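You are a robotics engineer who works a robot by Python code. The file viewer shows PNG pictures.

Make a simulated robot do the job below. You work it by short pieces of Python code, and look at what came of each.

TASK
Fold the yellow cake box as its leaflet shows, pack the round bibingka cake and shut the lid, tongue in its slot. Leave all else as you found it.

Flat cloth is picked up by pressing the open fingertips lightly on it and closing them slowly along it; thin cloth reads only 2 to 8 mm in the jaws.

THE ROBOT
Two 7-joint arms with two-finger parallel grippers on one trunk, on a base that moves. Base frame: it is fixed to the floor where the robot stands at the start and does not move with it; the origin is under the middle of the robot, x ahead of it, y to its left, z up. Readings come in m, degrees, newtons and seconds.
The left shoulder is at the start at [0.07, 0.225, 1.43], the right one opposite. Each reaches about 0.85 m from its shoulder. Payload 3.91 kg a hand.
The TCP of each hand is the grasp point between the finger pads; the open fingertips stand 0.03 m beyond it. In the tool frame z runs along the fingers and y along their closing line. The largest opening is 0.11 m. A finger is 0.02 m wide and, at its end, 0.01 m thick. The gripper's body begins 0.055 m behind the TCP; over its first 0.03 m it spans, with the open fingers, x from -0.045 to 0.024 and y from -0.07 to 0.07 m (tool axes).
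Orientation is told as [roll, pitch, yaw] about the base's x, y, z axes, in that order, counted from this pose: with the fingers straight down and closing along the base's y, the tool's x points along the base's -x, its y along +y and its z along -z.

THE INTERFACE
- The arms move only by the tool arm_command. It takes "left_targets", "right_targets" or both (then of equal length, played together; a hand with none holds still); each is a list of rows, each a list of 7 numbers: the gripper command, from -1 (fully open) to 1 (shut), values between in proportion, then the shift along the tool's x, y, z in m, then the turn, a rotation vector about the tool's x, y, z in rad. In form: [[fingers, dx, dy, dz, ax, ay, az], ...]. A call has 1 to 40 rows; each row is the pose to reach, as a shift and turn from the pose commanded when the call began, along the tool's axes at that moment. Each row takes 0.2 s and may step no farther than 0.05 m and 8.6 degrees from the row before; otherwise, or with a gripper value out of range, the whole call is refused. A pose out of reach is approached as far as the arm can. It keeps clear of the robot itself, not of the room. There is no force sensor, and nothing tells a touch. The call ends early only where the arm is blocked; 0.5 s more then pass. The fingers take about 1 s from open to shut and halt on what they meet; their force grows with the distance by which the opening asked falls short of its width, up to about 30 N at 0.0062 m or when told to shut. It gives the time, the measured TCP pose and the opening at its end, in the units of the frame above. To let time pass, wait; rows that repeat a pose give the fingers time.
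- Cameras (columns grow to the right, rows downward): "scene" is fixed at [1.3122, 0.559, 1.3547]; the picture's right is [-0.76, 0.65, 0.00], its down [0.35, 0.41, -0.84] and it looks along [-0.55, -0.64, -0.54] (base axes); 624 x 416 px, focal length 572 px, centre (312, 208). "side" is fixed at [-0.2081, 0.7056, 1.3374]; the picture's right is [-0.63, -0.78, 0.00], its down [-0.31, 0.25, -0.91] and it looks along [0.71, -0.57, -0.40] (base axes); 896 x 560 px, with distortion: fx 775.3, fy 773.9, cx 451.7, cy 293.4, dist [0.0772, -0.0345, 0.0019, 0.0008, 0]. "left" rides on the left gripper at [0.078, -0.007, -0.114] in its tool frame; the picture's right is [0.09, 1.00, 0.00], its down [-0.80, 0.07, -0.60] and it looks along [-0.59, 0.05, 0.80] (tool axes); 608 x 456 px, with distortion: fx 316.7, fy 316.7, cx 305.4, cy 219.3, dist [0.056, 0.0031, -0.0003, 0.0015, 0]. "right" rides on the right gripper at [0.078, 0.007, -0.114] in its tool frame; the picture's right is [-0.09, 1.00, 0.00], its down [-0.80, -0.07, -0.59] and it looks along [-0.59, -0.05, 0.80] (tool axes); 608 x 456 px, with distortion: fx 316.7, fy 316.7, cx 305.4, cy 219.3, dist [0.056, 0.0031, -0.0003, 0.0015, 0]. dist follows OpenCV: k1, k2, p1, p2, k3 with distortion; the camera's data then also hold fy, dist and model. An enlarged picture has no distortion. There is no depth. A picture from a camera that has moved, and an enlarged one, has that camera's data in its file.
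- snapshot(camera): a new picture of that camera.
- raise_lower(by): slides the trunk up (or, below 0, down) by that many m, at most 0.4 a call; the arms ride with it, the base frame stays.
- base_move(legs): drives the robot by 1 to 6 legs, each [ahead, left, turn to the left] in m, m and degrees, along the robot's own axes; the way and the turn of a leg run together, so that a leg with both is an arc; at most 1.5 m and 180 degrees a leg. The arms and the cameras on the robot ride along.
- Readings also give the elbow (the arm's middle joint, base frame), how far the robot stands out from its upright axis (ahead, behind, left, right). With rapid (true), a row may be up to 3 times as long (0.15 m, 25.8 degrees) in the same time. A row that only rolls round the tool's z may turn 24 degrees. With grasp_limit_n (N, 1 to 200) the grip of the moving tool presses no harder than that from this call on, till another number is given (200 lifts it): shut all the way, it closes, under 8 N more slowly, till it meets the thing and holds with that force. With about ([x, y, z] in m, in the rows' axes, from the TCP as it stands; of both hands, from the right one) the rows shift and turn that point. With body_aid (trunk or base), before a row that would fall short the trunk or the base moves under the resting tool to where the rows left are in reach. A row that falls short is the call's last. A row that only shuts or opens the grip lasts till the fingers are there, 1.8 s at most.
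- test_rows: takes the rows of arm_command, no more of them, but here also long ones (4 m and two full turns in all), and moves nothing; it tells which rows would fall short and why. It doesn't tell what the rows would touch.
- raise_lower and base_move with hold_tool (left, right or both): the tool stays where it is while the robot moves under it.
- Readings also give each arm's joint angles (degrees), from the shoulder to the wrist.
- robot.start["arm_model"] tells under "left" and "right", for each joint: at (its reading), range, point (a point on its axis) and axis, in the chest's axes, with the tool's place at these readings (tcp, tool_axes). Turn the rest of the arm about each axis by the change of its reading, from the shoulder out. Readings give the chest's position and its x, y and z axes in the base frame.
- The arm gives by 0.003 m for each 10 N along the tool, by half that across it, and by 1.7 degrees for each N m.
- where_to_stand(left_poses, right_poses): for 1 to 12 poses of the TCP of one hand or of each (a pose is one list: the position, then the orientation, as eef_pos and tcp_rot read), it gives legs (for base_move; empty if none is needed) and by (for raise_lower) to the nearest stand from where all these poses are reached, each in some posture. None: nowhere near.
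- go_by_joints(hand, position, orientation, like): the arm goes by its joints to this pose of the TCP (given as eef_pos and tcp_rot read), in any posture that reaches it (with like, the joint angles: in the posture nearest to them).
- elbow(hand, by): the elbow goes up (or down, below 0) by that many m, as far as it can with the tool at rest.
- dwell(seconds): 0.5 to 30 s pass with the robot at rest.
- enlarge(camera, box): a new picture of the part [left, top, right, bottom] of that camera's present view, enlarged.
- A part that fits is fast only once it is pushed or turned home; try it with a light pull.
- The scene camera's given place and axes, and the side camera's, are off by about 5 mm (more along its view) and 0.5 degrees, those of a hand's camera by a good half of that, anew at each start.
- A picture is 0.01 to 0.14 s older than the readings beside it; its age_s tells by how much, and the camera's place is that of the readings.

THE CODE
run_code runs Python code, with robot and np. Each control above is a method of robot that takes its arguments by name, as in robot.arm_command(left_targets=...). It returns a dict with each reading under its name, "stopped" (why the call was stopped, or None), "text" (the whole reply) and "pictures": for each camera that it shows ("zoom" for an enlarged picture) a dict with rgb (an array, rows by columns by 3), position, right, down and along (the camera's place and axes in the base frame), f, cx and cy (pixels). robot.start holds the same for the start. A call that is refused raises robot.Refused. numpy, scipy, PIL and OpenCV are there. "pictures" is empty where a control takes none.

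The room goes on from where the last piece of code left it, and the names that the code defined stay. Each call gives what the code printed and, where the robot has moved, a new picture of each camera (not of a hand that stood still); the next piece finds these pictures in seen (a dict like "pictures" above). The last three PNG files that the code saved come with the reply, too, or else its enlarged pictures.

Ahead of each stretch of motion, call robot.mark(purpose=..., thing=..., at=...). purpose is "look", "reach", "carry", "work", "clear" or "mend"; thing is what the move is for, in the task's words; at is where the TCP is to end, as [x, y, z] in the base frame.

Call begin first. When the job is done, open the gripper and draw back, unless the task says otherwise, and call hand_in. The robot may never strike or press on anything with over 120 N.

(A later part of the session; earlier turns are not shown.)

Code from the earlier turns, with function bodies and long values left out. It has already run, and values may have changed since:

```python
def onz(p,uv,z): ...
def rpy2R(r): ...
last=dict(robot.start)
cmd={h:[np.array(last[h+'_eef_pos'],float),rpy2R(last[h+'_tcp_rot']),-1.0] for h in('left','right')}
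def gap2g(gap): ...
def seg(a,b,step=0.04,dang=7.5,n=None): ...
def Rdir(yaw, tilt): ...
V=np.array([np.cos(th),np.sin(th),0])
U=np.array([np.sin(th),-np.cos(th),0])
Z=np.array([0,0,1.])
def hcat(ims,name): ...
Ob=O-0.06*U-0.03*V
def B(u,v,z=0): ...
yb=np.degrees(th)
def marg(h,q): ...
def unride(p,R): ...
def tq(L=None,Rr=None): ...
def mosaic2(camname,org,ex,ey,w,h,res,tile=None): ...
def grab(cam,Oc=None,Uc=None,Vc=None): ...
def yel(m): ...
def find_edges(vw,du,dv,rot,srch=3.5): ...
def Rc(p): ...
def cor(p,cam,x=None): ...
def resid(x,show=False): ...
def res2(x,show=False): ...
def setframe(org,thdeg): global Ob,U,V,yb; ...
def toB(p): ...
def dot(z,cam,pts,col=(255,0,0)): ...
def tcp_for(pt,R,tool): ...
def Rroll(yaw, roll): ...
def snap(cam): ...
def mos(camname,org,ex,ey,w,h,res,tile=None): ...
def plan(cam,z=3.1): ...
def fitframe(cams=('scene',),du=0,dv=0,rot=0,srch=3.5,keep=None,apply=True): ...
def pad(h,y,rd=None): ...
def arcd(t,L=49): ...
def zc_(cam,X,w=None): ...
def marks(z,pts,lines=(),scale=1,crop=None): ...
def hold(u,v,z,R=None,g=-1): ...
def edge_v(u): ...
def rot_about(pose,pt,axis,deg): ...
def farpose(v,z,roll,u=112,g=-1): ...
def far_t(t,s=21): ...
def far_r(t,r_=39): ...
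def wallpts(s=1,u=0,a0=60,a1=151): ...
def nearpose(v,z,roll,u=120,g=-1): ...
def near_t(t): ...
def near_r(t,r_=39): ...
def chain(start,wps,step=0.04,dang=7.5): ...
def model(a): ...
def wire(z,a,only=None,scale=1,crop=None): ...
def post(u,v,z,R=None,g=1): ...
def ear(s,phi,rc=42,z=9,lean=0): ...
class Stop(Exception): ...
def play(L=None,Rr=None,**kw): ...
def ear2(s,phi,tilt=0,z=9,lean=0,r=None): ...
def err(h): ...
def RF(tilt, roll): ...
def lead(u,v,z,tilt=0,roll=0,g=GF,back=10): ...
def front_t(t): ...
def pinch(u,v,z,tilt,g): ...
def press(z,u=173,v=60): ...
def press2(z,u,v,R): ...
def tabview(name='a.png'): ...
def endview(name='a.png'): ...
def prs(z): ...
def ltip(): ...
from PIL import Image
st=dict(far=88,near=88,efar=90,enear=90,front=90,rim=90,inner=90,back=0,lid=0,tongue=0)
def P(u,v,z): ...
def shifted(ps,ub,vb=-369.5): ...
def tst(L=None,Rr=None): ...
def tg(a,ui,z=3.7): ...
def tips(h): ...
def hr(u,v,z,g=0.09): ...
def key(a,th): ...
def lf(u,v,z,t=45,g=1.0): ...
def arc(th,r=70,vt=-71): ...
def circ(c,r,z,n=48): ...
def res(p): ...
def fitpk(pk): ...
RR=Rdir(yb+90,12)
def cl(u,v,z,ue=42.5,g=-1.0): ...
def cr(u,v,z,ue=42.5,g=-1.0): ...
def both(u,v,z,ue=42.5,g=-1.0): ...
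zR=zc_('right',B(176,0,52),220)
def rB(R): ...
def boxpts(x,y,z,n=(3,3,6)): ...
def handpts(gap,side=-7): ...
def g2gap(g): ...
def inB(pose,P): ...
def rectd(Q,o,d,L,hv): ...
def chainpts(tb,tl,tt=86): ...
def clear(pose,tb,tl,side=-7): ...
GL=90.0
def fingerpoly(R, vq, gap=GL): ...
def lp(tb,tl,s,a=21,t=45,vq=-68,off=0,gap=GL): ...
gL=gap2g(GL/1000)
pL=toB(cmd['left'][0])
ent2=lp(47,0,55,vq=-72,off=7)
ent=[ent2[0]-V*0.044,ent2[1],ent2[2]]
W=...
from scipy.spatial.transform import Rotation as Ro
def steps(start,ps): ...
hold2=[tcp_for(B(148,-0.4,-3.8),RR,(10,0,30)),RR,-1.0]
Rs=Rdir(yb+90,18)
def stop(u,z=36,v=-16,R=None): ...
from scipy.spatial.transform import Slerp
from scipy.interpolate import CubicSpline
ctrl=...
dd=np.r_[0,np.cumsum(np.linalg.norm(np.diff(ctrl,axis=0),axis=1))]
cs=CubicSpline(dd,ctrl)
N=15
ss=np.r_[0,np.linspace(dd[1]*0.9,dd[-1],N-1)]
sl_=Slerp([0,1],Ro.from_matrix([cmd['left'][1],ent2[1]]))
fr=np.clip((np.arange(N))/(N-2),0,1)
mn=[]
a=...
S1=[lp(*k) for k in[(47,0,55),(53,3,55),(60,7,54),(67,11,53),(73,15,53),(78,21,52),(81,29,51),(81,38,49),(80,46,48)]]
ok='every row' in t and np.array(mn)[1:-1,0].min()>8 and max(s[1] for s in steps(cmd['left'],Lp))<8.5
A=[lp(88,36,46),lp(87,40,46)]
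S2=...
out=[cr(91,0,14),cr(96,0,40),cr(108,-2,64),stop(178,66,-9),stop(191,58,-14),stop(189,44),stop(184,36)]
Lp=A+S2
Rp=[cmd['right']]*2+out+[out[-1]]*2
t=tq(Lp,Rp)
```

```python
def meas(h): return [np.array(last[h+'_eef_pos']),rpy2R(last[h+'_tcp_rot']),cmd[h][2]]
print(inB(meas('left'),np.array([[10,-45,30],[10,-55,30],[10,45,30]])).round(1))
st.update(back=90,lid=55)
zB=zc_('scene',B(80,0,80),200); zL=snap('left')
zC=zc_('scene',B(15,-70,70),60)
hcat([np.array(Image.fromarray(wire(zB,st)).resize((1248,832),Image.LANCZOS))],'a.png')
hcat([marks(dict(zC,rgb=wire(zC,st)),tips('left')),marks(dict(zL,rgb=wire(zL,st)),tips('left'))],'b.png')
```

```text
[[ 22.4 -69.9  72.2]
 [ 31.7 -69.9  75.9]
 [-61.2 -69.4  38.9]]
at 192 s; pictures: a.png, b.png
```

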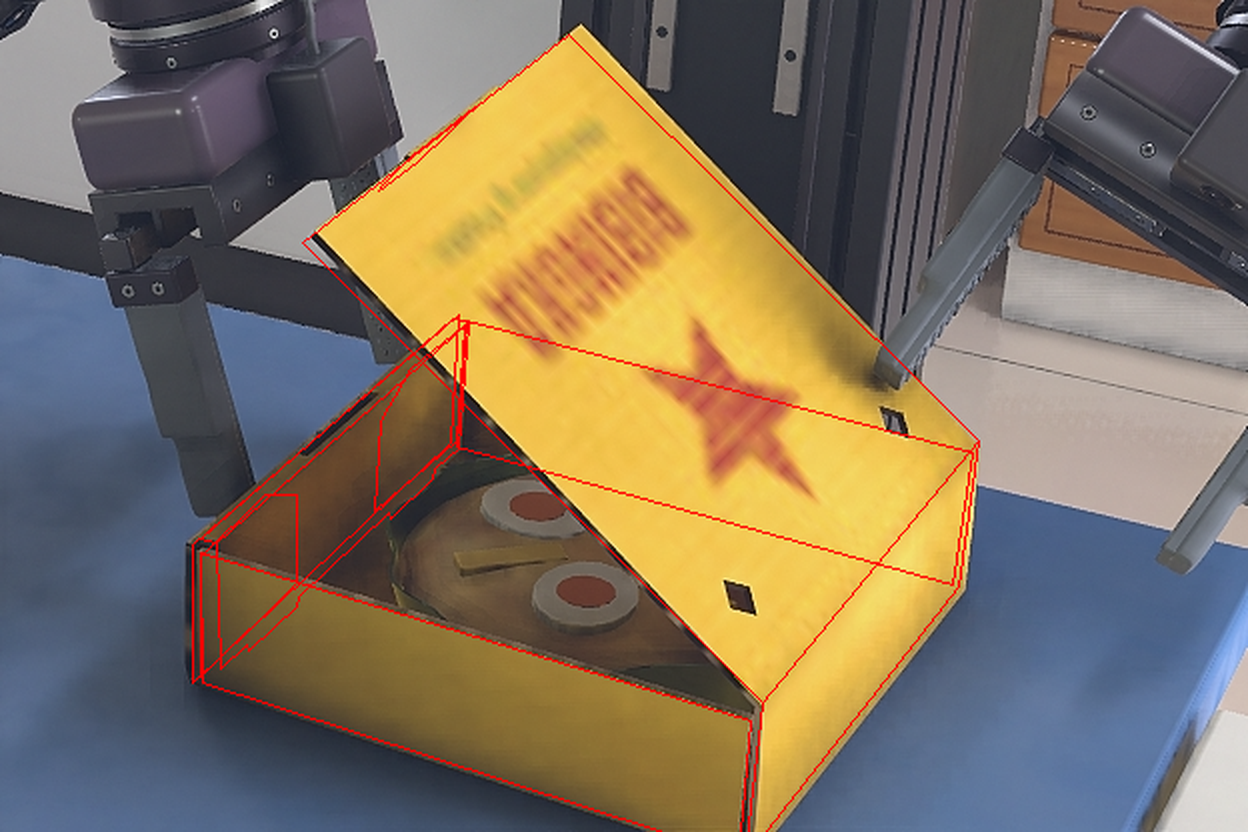

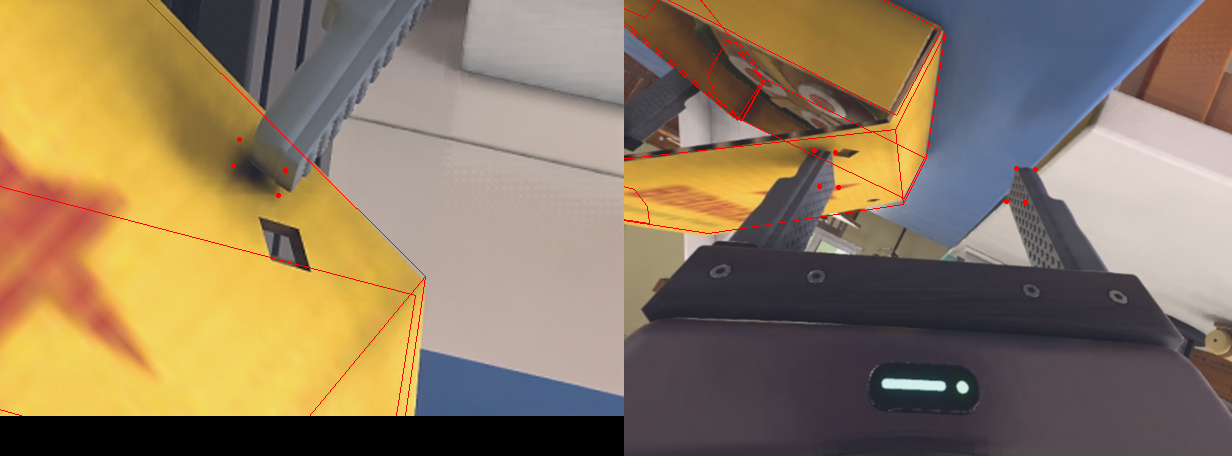

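```python
def lc(tb,tl,s,a,du=-2.0,dz=-5.3,vq=-68,gap=GL):
    R=RF(45,-a); o,d0,h,d1,e,d2=chainpts(tb,tl); n=np.array([-d1[1],d1[0]]); q=h+s*d1+1.5*n
    return [tcp_for(B(q[0]+du,vq,q[1]+dz),R,(10,-gap/2-10,30)),R,gap2g(gap/1000)]
S3=[lc(87,63,38,19),lc(83,72,38,17),lc(77,83,38,14),lc(70,94,37.5,10),lc(64,103,37,7)]
print([inB(p,np.array([[10,-55,30]])).round(1).tolist() for p in [cmd['left']]+S3], [clear(p,64,103).tolist() for p in S3[-1:]])
t=tq(S3,None); print(t)
if 'every row' in t:
    play(S3,None)
    st.update(back=64,lid=103)
    zB=zc_('scene',B(80,0,50),170)
    hcat([np.array(Image.fromarray(marks(dict(zB,rgb=wire(zB,st)),tips('left'))).resize((1248,832),Image.LANCZOS))],'a.png')
```

```text
[[[28.2, -68.0, 71.4]], [[25.4, -68.0, 69.5]], [[23.4, -68.0, 66.2]], [[19.3, -68.0, 62.3]], [[13.5, -68.0, 57.8]], [[8.4, -68.0, 53.6]]] [[-1.1, 14.7, 40.9, 40.2]]
every row is in reach
t 193.0 stopped None
left [0.4637 0.0437 0.8395] [-11.4, -45.0, 25.8] gap 0.0905 err mm [-0.5 -1.7  4.5] deg 1.2 [18.2, 74.3, -81.4, 112.6, 20.9, -26.6, 77.6]
right [ 0.6053 -0.1748  0.824 ] [-0.4, -18.1, 107.8] gap 0.1101 err mm [ 0.4 -0.5  2.6] deg 0.5 [59.9, 19.0, -92.9, 77.9, -54.3, -15.0, 53.7]
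at 193 s; pictures: scene, left, side, a.png
```

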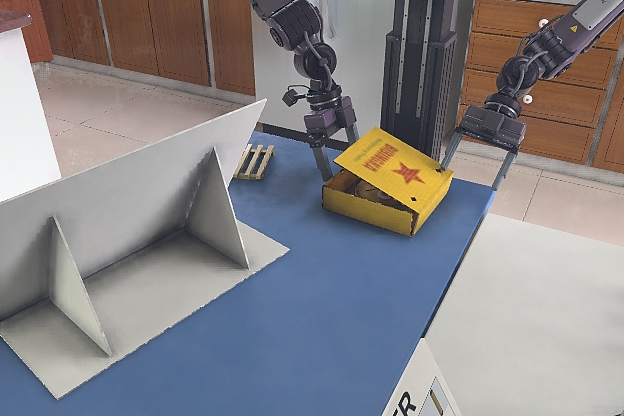

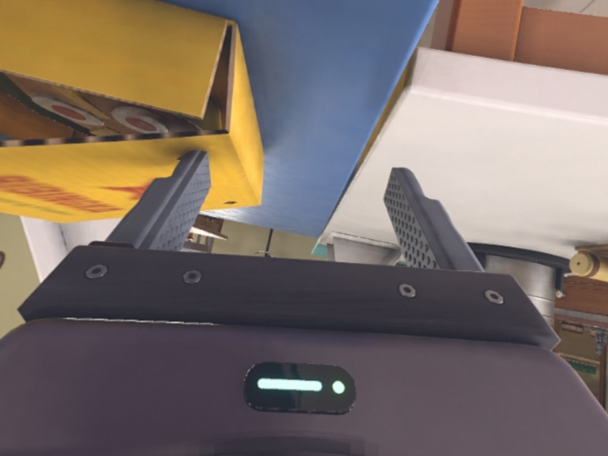

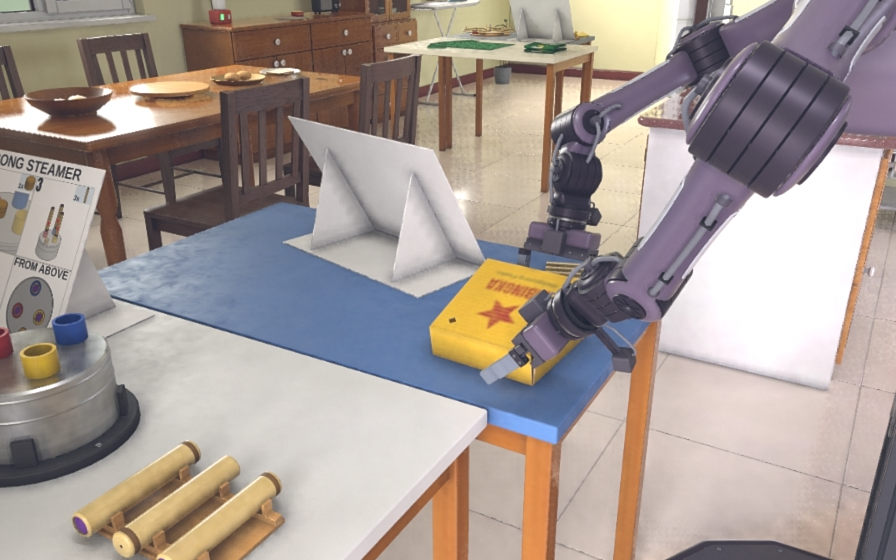

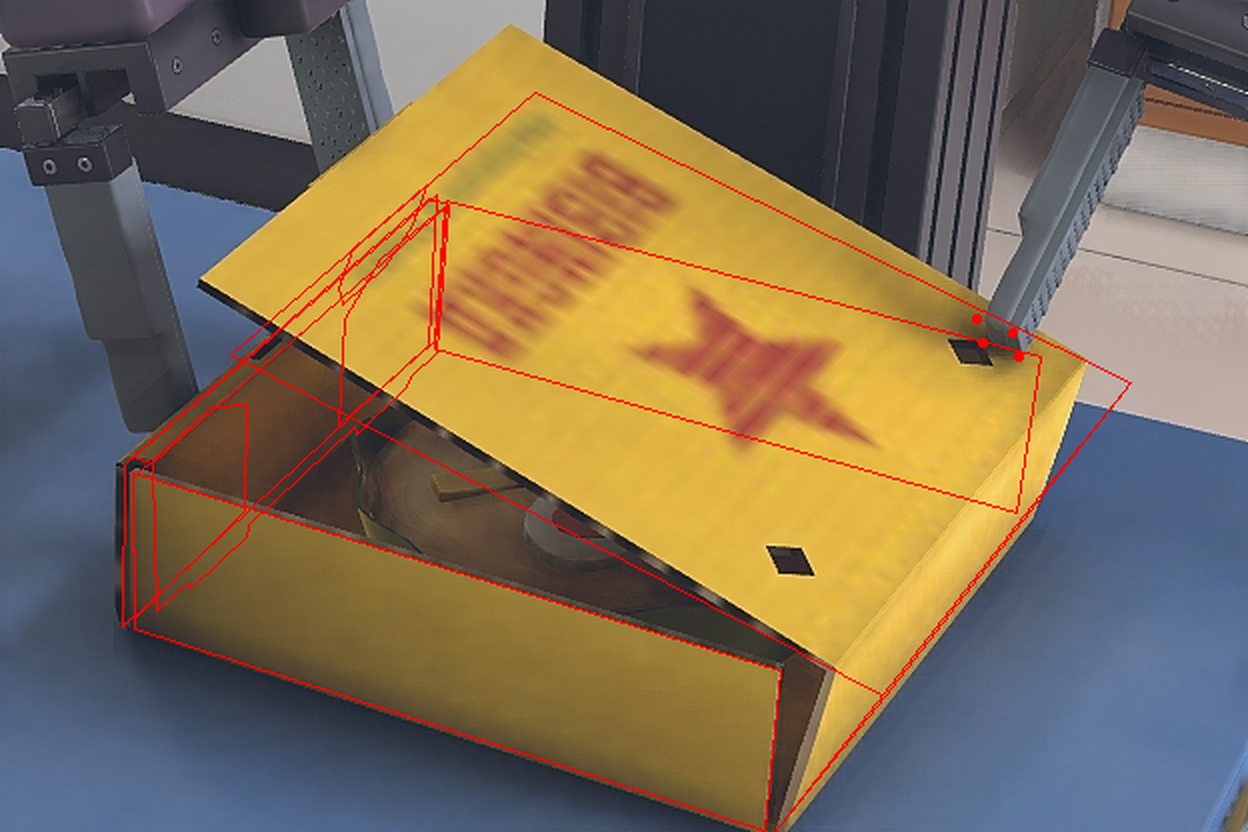

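```python
def lq(tb,tl,s,a,du=0.0,dz=-5.3,vq=-68,gap=GL):
    R=RF(45,-a); o,d0,h,d1,e,d2=chainpts(tb,tl); n=np.array([-d1[1],d1[0]]); q=h+s*d1+1.5*n
    return [tcp_for(B(q[0]+du,vq,q[1]+dz),R,(10,-gap/2,30)),R,gap2g(gap/1000)]
S4=[lc(84,77,30,12,0,-5.3),lc(88,73,41,17,1,-4.8),lq(89,73,37,22,1.5,-4.6),lq(85,80,37,24,0,-4.8),lq(78,90,36.5,24,-1,-5),lq(71,99,36,24,-1.5,-5),lq(64,106,35.5,24,-1.5,-5),lq(58,111,35,24,-1.5,-5)]
print([inB(p,np.array([[10,-45,30]])).round(1).tolist() for p in [cmd['left']]+S4], [clear(p,58,111).tolist() for p in S4[-1:]])
t=tq(S4,None); print(t)
if 'every row' in t:
    robot.mark(purpose='work',thing='lid of the cake box',at=list(S4[-1][0]))
    play(S4,None)
    st.update(back=60,lid=108)
    zB=zc_('scene',B(80,0,50),170)
    hcat([np.array(Image.fromarray(marks(dict(zB,rgb=wire(zB,st)),tips('left'))).resize((1248,832),Image.LANCZOS))],'a.png')
```

```text
[[[-1.5, -68.0, 52.4]], [[10.6, -68.0, 58.0]], [[25.9, -68.0, 61.5]], [[33.3, -68.0, 62.7]], [[28.7, -68.0, 60.6]], [[21.4, -68.0, 57.4]], [[14.4, -68.0, 54.4]], [[8.0, -68.0, 51.8]], [[2.5, -68.0, 49.6]]] [[-0.8, 12.1, 38.8, 8.9]]
every row is in reach
t 195.1 stopped None
left [0.4621 0.0443 0.8222] [-33.7, -40.3, 40.7] gap 0.0908 err mm [-1.9 -1.6  5.1] deg 1.2 [19.2, 74.5, -83.5, 105.3, 20.0, -7.7, 92.6]
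right [ 0.6052 -0.1755  0.8245] [-0.2, -18.0, 108.0] gap 0.1101 err mm [ 0.3 -1.2  3.1] deg 0.2 [60.2, 19.2, -92.7, 78.3, -54.7, -15.0, 54.0]
at 195 s; pictures: scene, left, side, a.png
```

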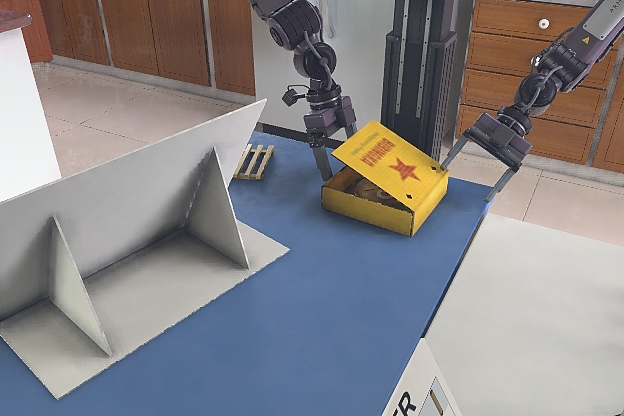

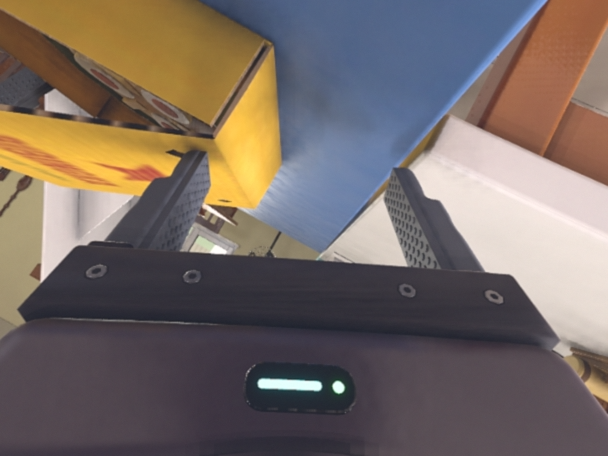

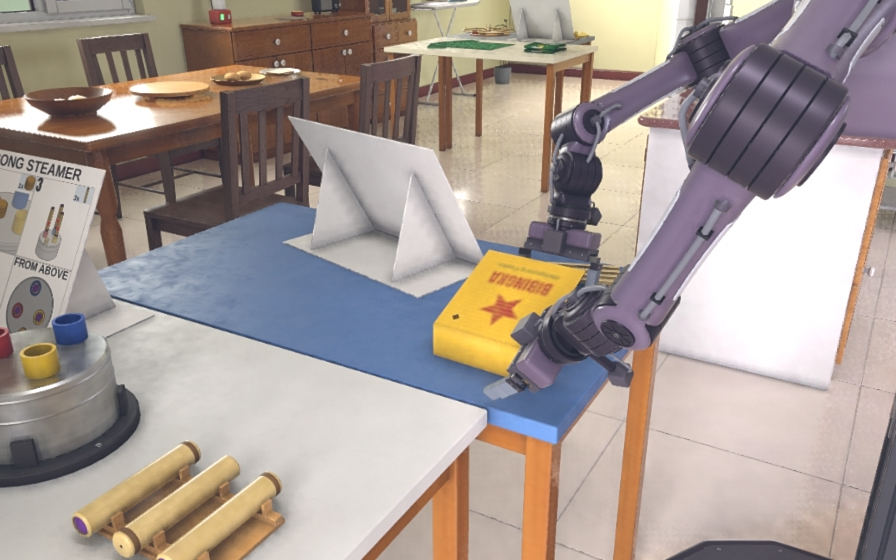

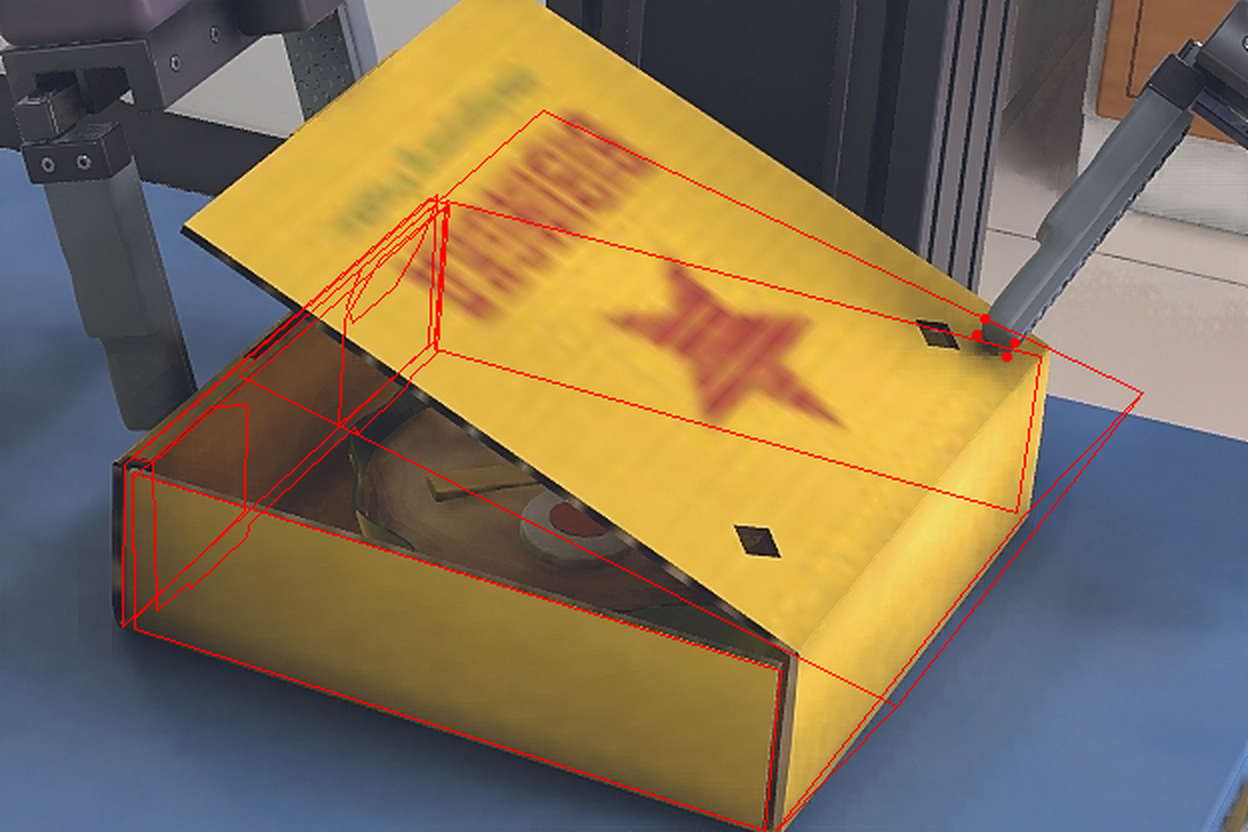

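```python
setframe(B(1.0,0,0),yb)
S5=[lq(89,91-al,s,21,1.0,-4.5) for al,s in((21,18),(19,38),(16.5,57),(14,71),(11.5,78))]
print([inB(p,np.array([[10,-45,30],[10,45,30]])).round(1).tolist() for p in S5])
t=tq(S5,None); print(t)
def look(back,lid,w=110):
    st.update(back=back,lid=lid)
    global zL,zR,zB
    zL=zc_('left',B(176,0,60),w); zR=zc_('right',B(176,0,56),150); zB=zc_('scene',B(90,20,50),150)
    hcat([np.array(Image.fromarray(zL['rgb']).resize((1216,912),Image.LANCZOS))],'a.png')
    hcat([np.array(Image.fromarray(zR['rgb']).resize((1216,912),Image.LANCZOS))],'b.png')
    hcat([np.array(Image.fromarray(wire(zB,st)).resize((1248,832),Image.LANCZOS))],'c.png')
if 'every row' in t:
    robot.mark(purpose='work',thing='lid of the cake box',at=list(S5[-1][0]))
    play(S5,None)
    look(89,79.5)
```

```text
[[[14.3, -68.0, 57.8], [-69.7, -68.0, 25.6]], [[33.5, -68.0, 63.8], [-50.5, -68.0, 31.6]], [[52.3, -68.0, 67.6], [-31.7, -68.0, 35.4]], [[66.6, -68.0, 68.6], [-17.4, -68.0, 36.4]], [[74.2, -68.0, 67.0], [-9.8, -68.0, 34.8]]]
every row is in reach
t 196.5 stopped None
left [ 0.4841 -0.0239  0.8393] [-28.8, -41.6, 37.6] gap 0.0904 err mm [-2.5 -0.2  2. ] deg 0.4 [18.8, 68.9, -82.9, 113.7, 21.0, -23.4, 84.3]
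right [ 0.6054 -0.1753  0.8242] [-0.2, -18.0, 108.0] gap 0.1101 err mm [ 0.5 -1.   2.8] deg 0.2 [60.2, 19.3, -92.7, 78.4, -54.8, -15.1, 54.0]
at 197 s; pictures: scene, left, side, a.png, b.png, c.png
```

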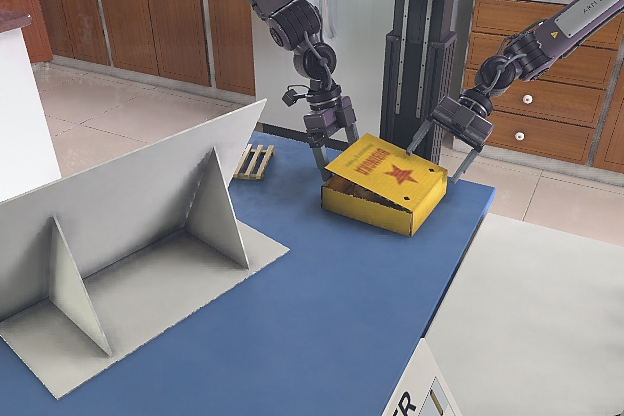

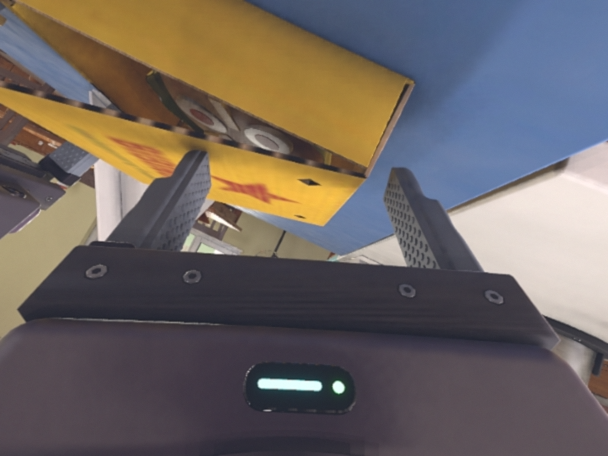

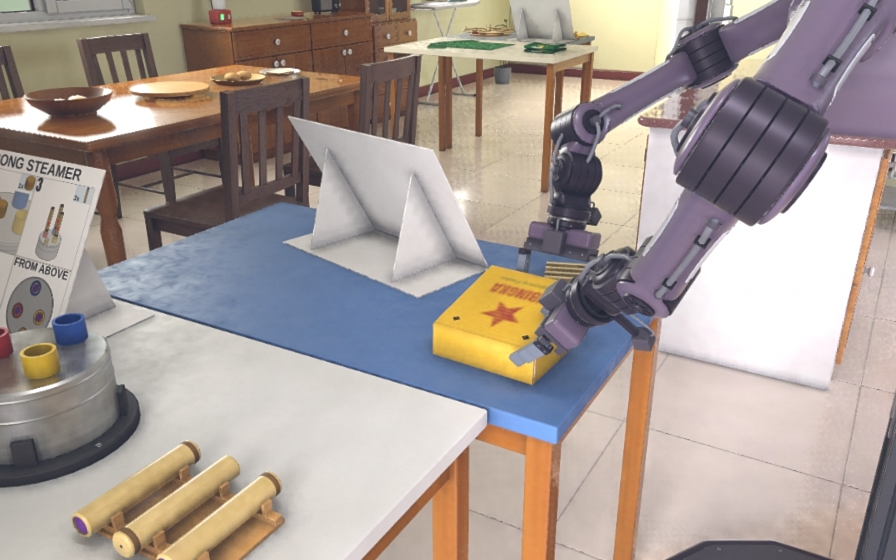

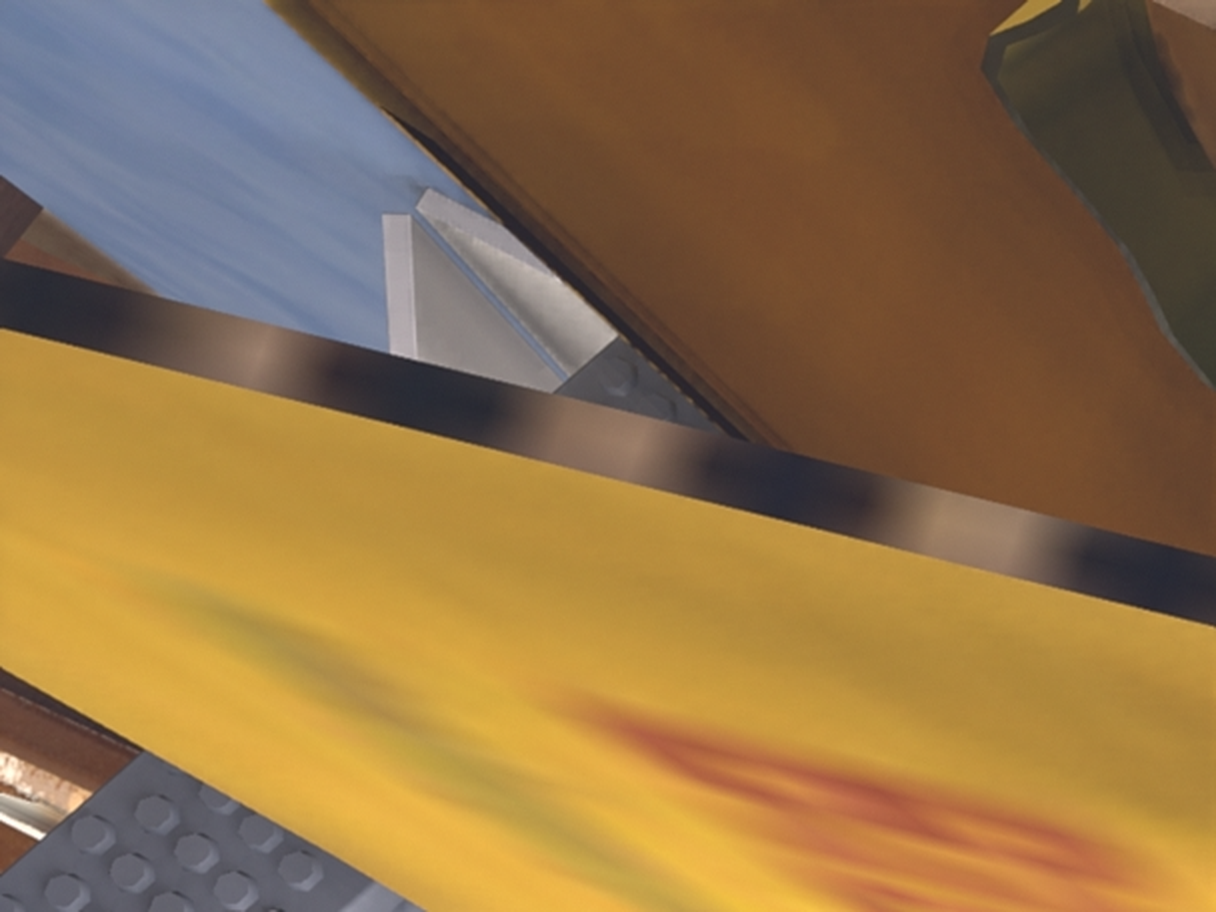

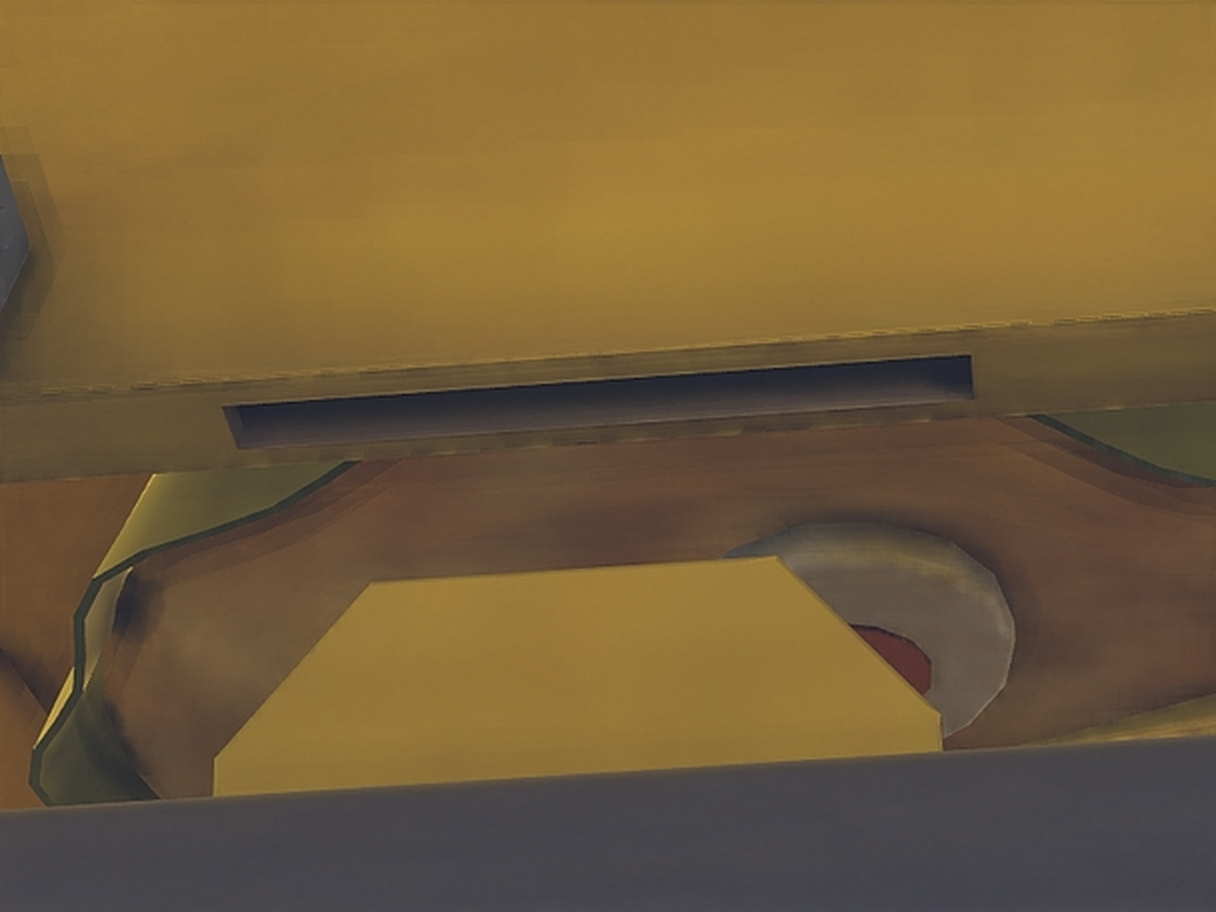

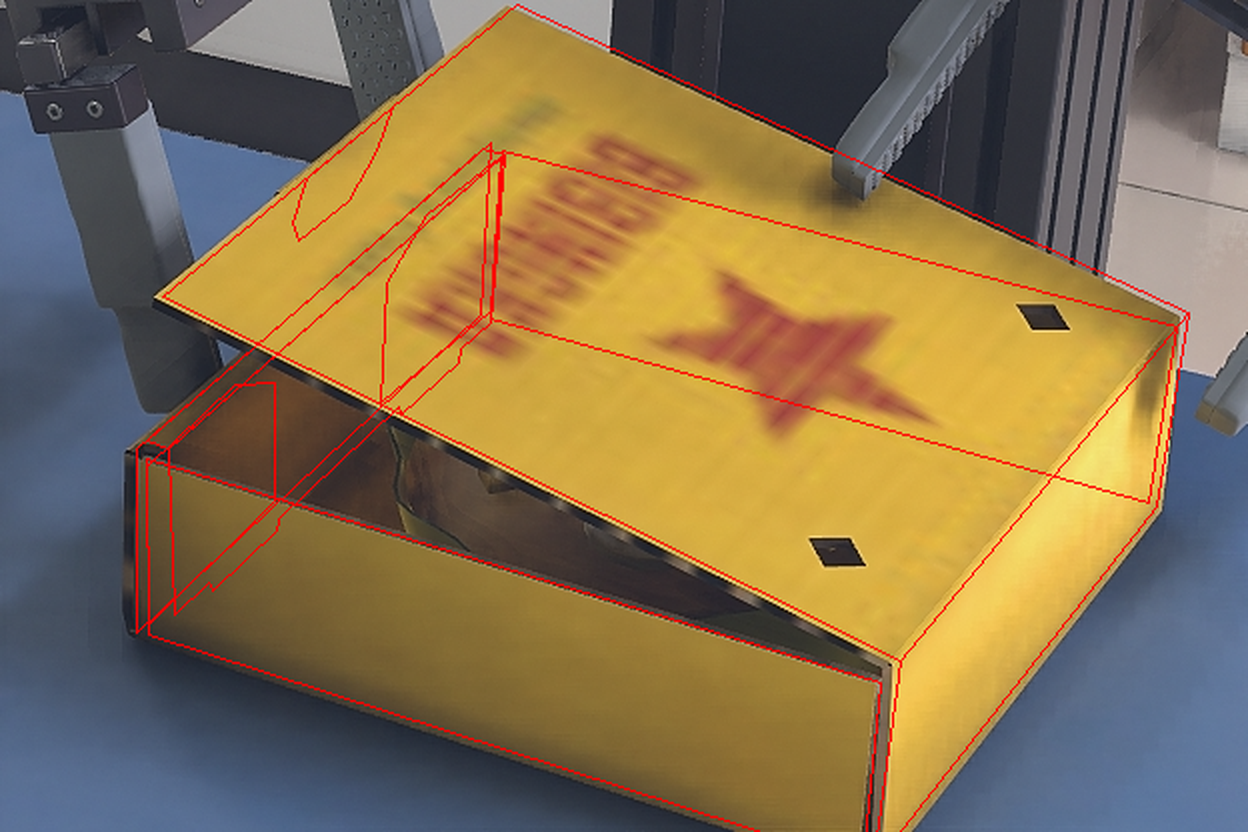

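```python
def onv(z,px,v):
    a=toB(onz(z,px,0.80)); b=toB(onz(z,px,0.86)); 
    a=np.array([(onz(z,px,0.80)-Ob)@w for w in(U,V,Z)])*1000; b=np.array([(onz(z,px,0.86)-Ob)@w for w in(U,V,Z)])*1000
    return a+(b-a)*(v-a[1])/(b[1]-a[1])
def onzB(z,px,h): return np.array([(onz(z,px,0.76+h/1000)-Ob)@w for w in(U,V,Z)])*1000
zF=zc_('scene',B(170,86,68),50); zG=zc_('scene',B(0,86,45),50)
hcat([np.array(Image.fromarray(zF['rgb']).resize((1248,832),Image.LANCZOS))],'a.png')
hcat([np.array(Image.fromarray(zG['rgb']).resize((1248,832),Image.LANCZOS))],'b.png')
for px in[(223,407),(971,355),(238,449),(973,398),(600,352),(600,440)]: print('slot',onzB(zR,(px[0]/2,px[1]/2),52).round(1))
for h in(60,62,64,66,68): print('tip',[onzB(zR,(px[0]/2,px[1]/2),h).round(1).tolist() for px in[(372,583),(777,557)]])
for h in(70,72,74,76,78): print('shoulder',[onzB(zR,(px[0]/2,px[1]/2),h).round(1).tolist() for px in[(215,760),(941,714)]])
```

```text
slot [179.   24.6  52. ]
slot [179.3 -23.1  52. ]
slot [174.3  24.9  52. ]
slot [174.6 -23.   52. ]
slot [182.2  -0.1  52. ]
slot [172.6   1.4  52. ]
tip [[169.7, 16.5, 60.0], [169.7, -9.8, 60.0]]
tip [[172.9, 15.6, 62.0], [172.9, -10.1, 62.0]]
tip [[176.1, 14.6, 64.0], [176.1, -10.4, 64.0]]
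tip [[179.3, 13.7, 66.0], [179.3, -10.8, 66.0]]
tip [[182.5, 12.8, 68.0], [182.5, -11.1, 68.0]]
shoulder [[165.6, 26.7, 70.0], [166.0, -19.7, 70.0]]
shoulder [[169.3, 25.5, 72.0], [169.7, -19.8, 72.0]]
shoulder [[173.1, 24.2, 74.0], [173.4, -19.9, 74.0]]
shoulder [[176.8, 22.9, 76.0], [177.1, -20.0, 76.0]]
shoulder [[180.5, 21.6, 78.0], [180.8, -20.1, 78.0]]
at 197 s; pictures: a.png, b.png
```

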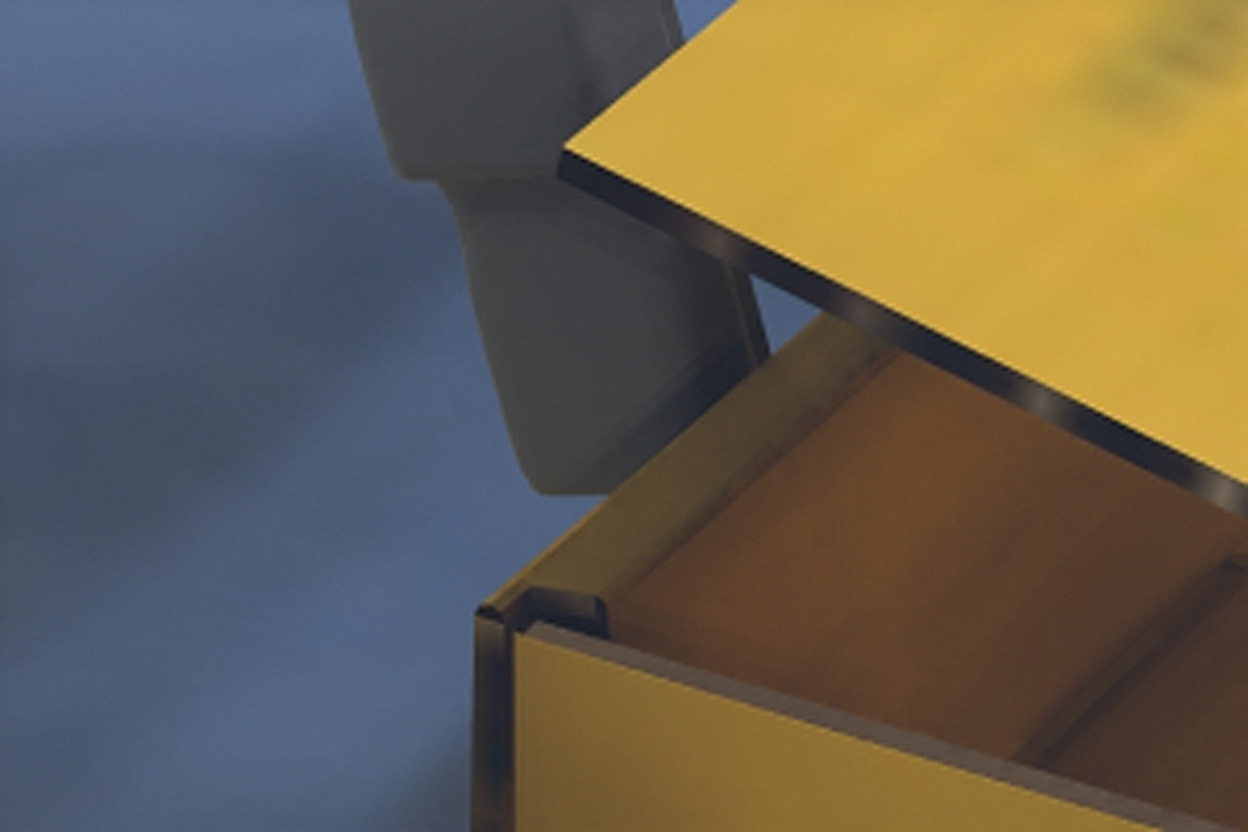

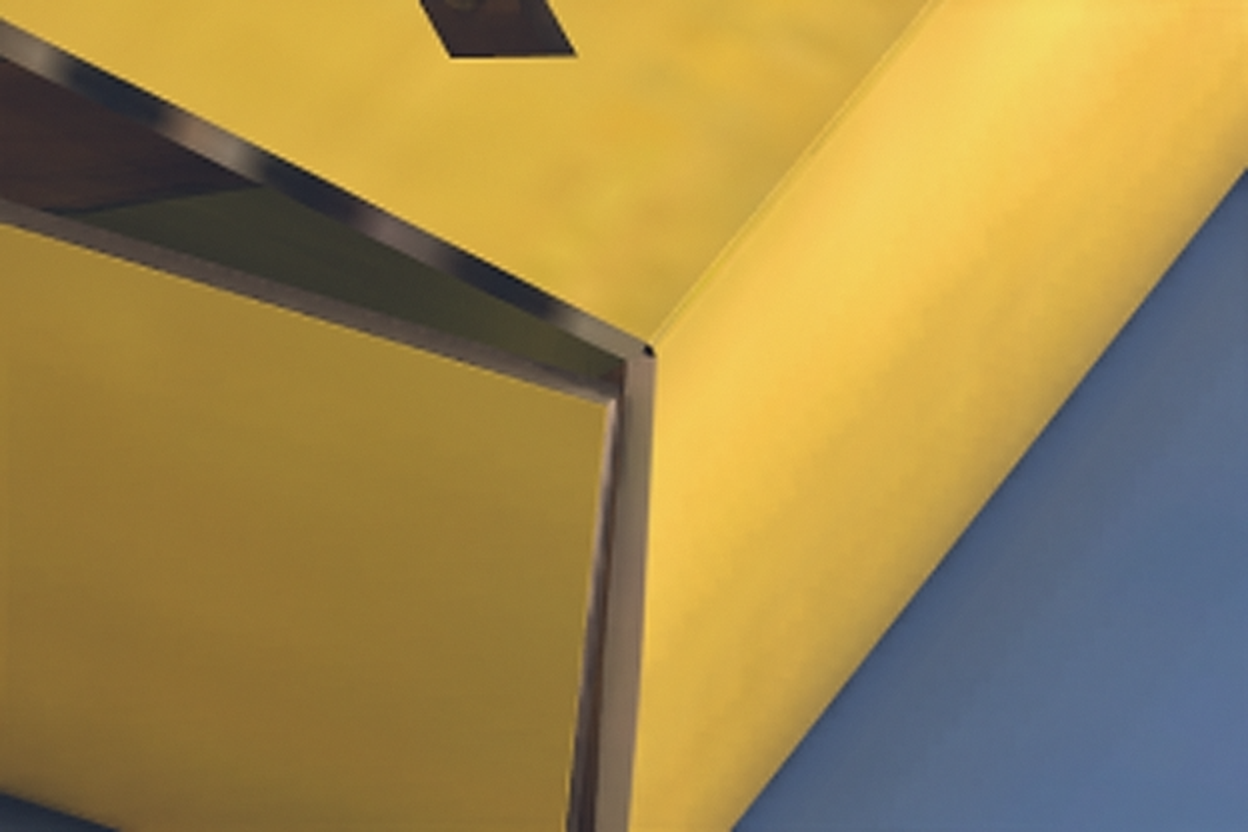

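```python
for nm,z,px,v in[('lid top corner',zF,(565,147),86.3),('lid bottom corner',zF,(557,177),86.3),('front wall outer top',zF,(477,613),86.3),('front wall inner top',zF,(513,622),86.3),('front wall outer low',zF,(471,830),86.3),('rim inner top',zF,(603,598),83),('side wall front top outer',zF,(516,634),89.5),('side wall top inner',zF,(537,621),86.5),('lid hinge',zG,(641,357),86.3),('side rear top',zG,(608,404),89.5)]:
    print(nm,onv(z,(px[0]/2,px[1]/2),v).round(1))
```

```text
lid top corner [175.7  86.3  89.5]
lid bottom corner [176.3  86.3  86.8]
front wall outer top [182.8  86.3  47.7]
front wall inner top [179.7  86.3  47.9]
front wall outer low [183.2  86.3  28.6]
rim inner top [173.9  83.   50.1]
side wall front top outer [177.6  89.5  49.2]
side wall top inner [177.5  86.5  48.8]
lid hinge [-0.4 86.3 52.1]
side rear top [ 0.5 89.5 49.7]
at 197 s; pictures: none, as the robot has not moved
```

```python
def sh(p,du=0,dz=0,dv=0): return [p[0]+(U*du+V*dv+Z*dz)/1000,p[1],p[2]]
L0=cmd['left']
Rp=[stop(187,50),stop(185,64),stop(177,64.5),stop(173,64.2),stop(170.7,64.2)]
Lp=[sh(L0,0,-1.2),sh(L0,0,-2.6),sh(L0,-1.2,-3.8),sh(L0,-3.5,-4.6),sh(L0,-5.5,-4.9)]
t=tq(Lp,Rp); print(t)
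def look2():
    global zR,zF,zG
    zR=zc_('right',B(176,0,58),150); zF=zc_('scene',B(170,86,62),50); zG=zc_('scene',B(0,86,45),50)
    hcat([np.array(Image.fromarray(zR['rgb']).resize((1216,912),Image.LANCZOS))],'a.png')
    hcat([np.array(Image.fromarray(zF['rgb']).resize((1248,832),Image.LANCZOS))],'b.png')
    hcat([np.array(Image.fromarray(zG['rgb']).resize((1248,832),Image.LANCZOS))],'c.png')
if 'every row' in t:
    robot.mark(purpose='work',thing='tongue into its slot',at=list(Rp[-1][0]))
    play(Lp,Rp); look2()
```

```text
every row is in reach
t 197.8 stopped None
left [ 0.483  -0.0201  0.8343] [-28.7, -41.7, 37.8] gap 0.0905 err mm [-1.9 -1.6  1.9] deg 0.4 [18.5, 68.8, -82.9, 112.3, 21.2, -22.1, 84.6]
right [ 0.602  -0.1621  0.8523] [-0.2, -18.0, 107.9] gap 0.1101 err mm [0.9 0.5 2.7] deg 0.2 [62.9, 18.4, -91.9, 80.7, -57.9, -14.9, 57.9]
at 198 s; pictures: scene, right, left, side, a.png, b.png, c.png
```

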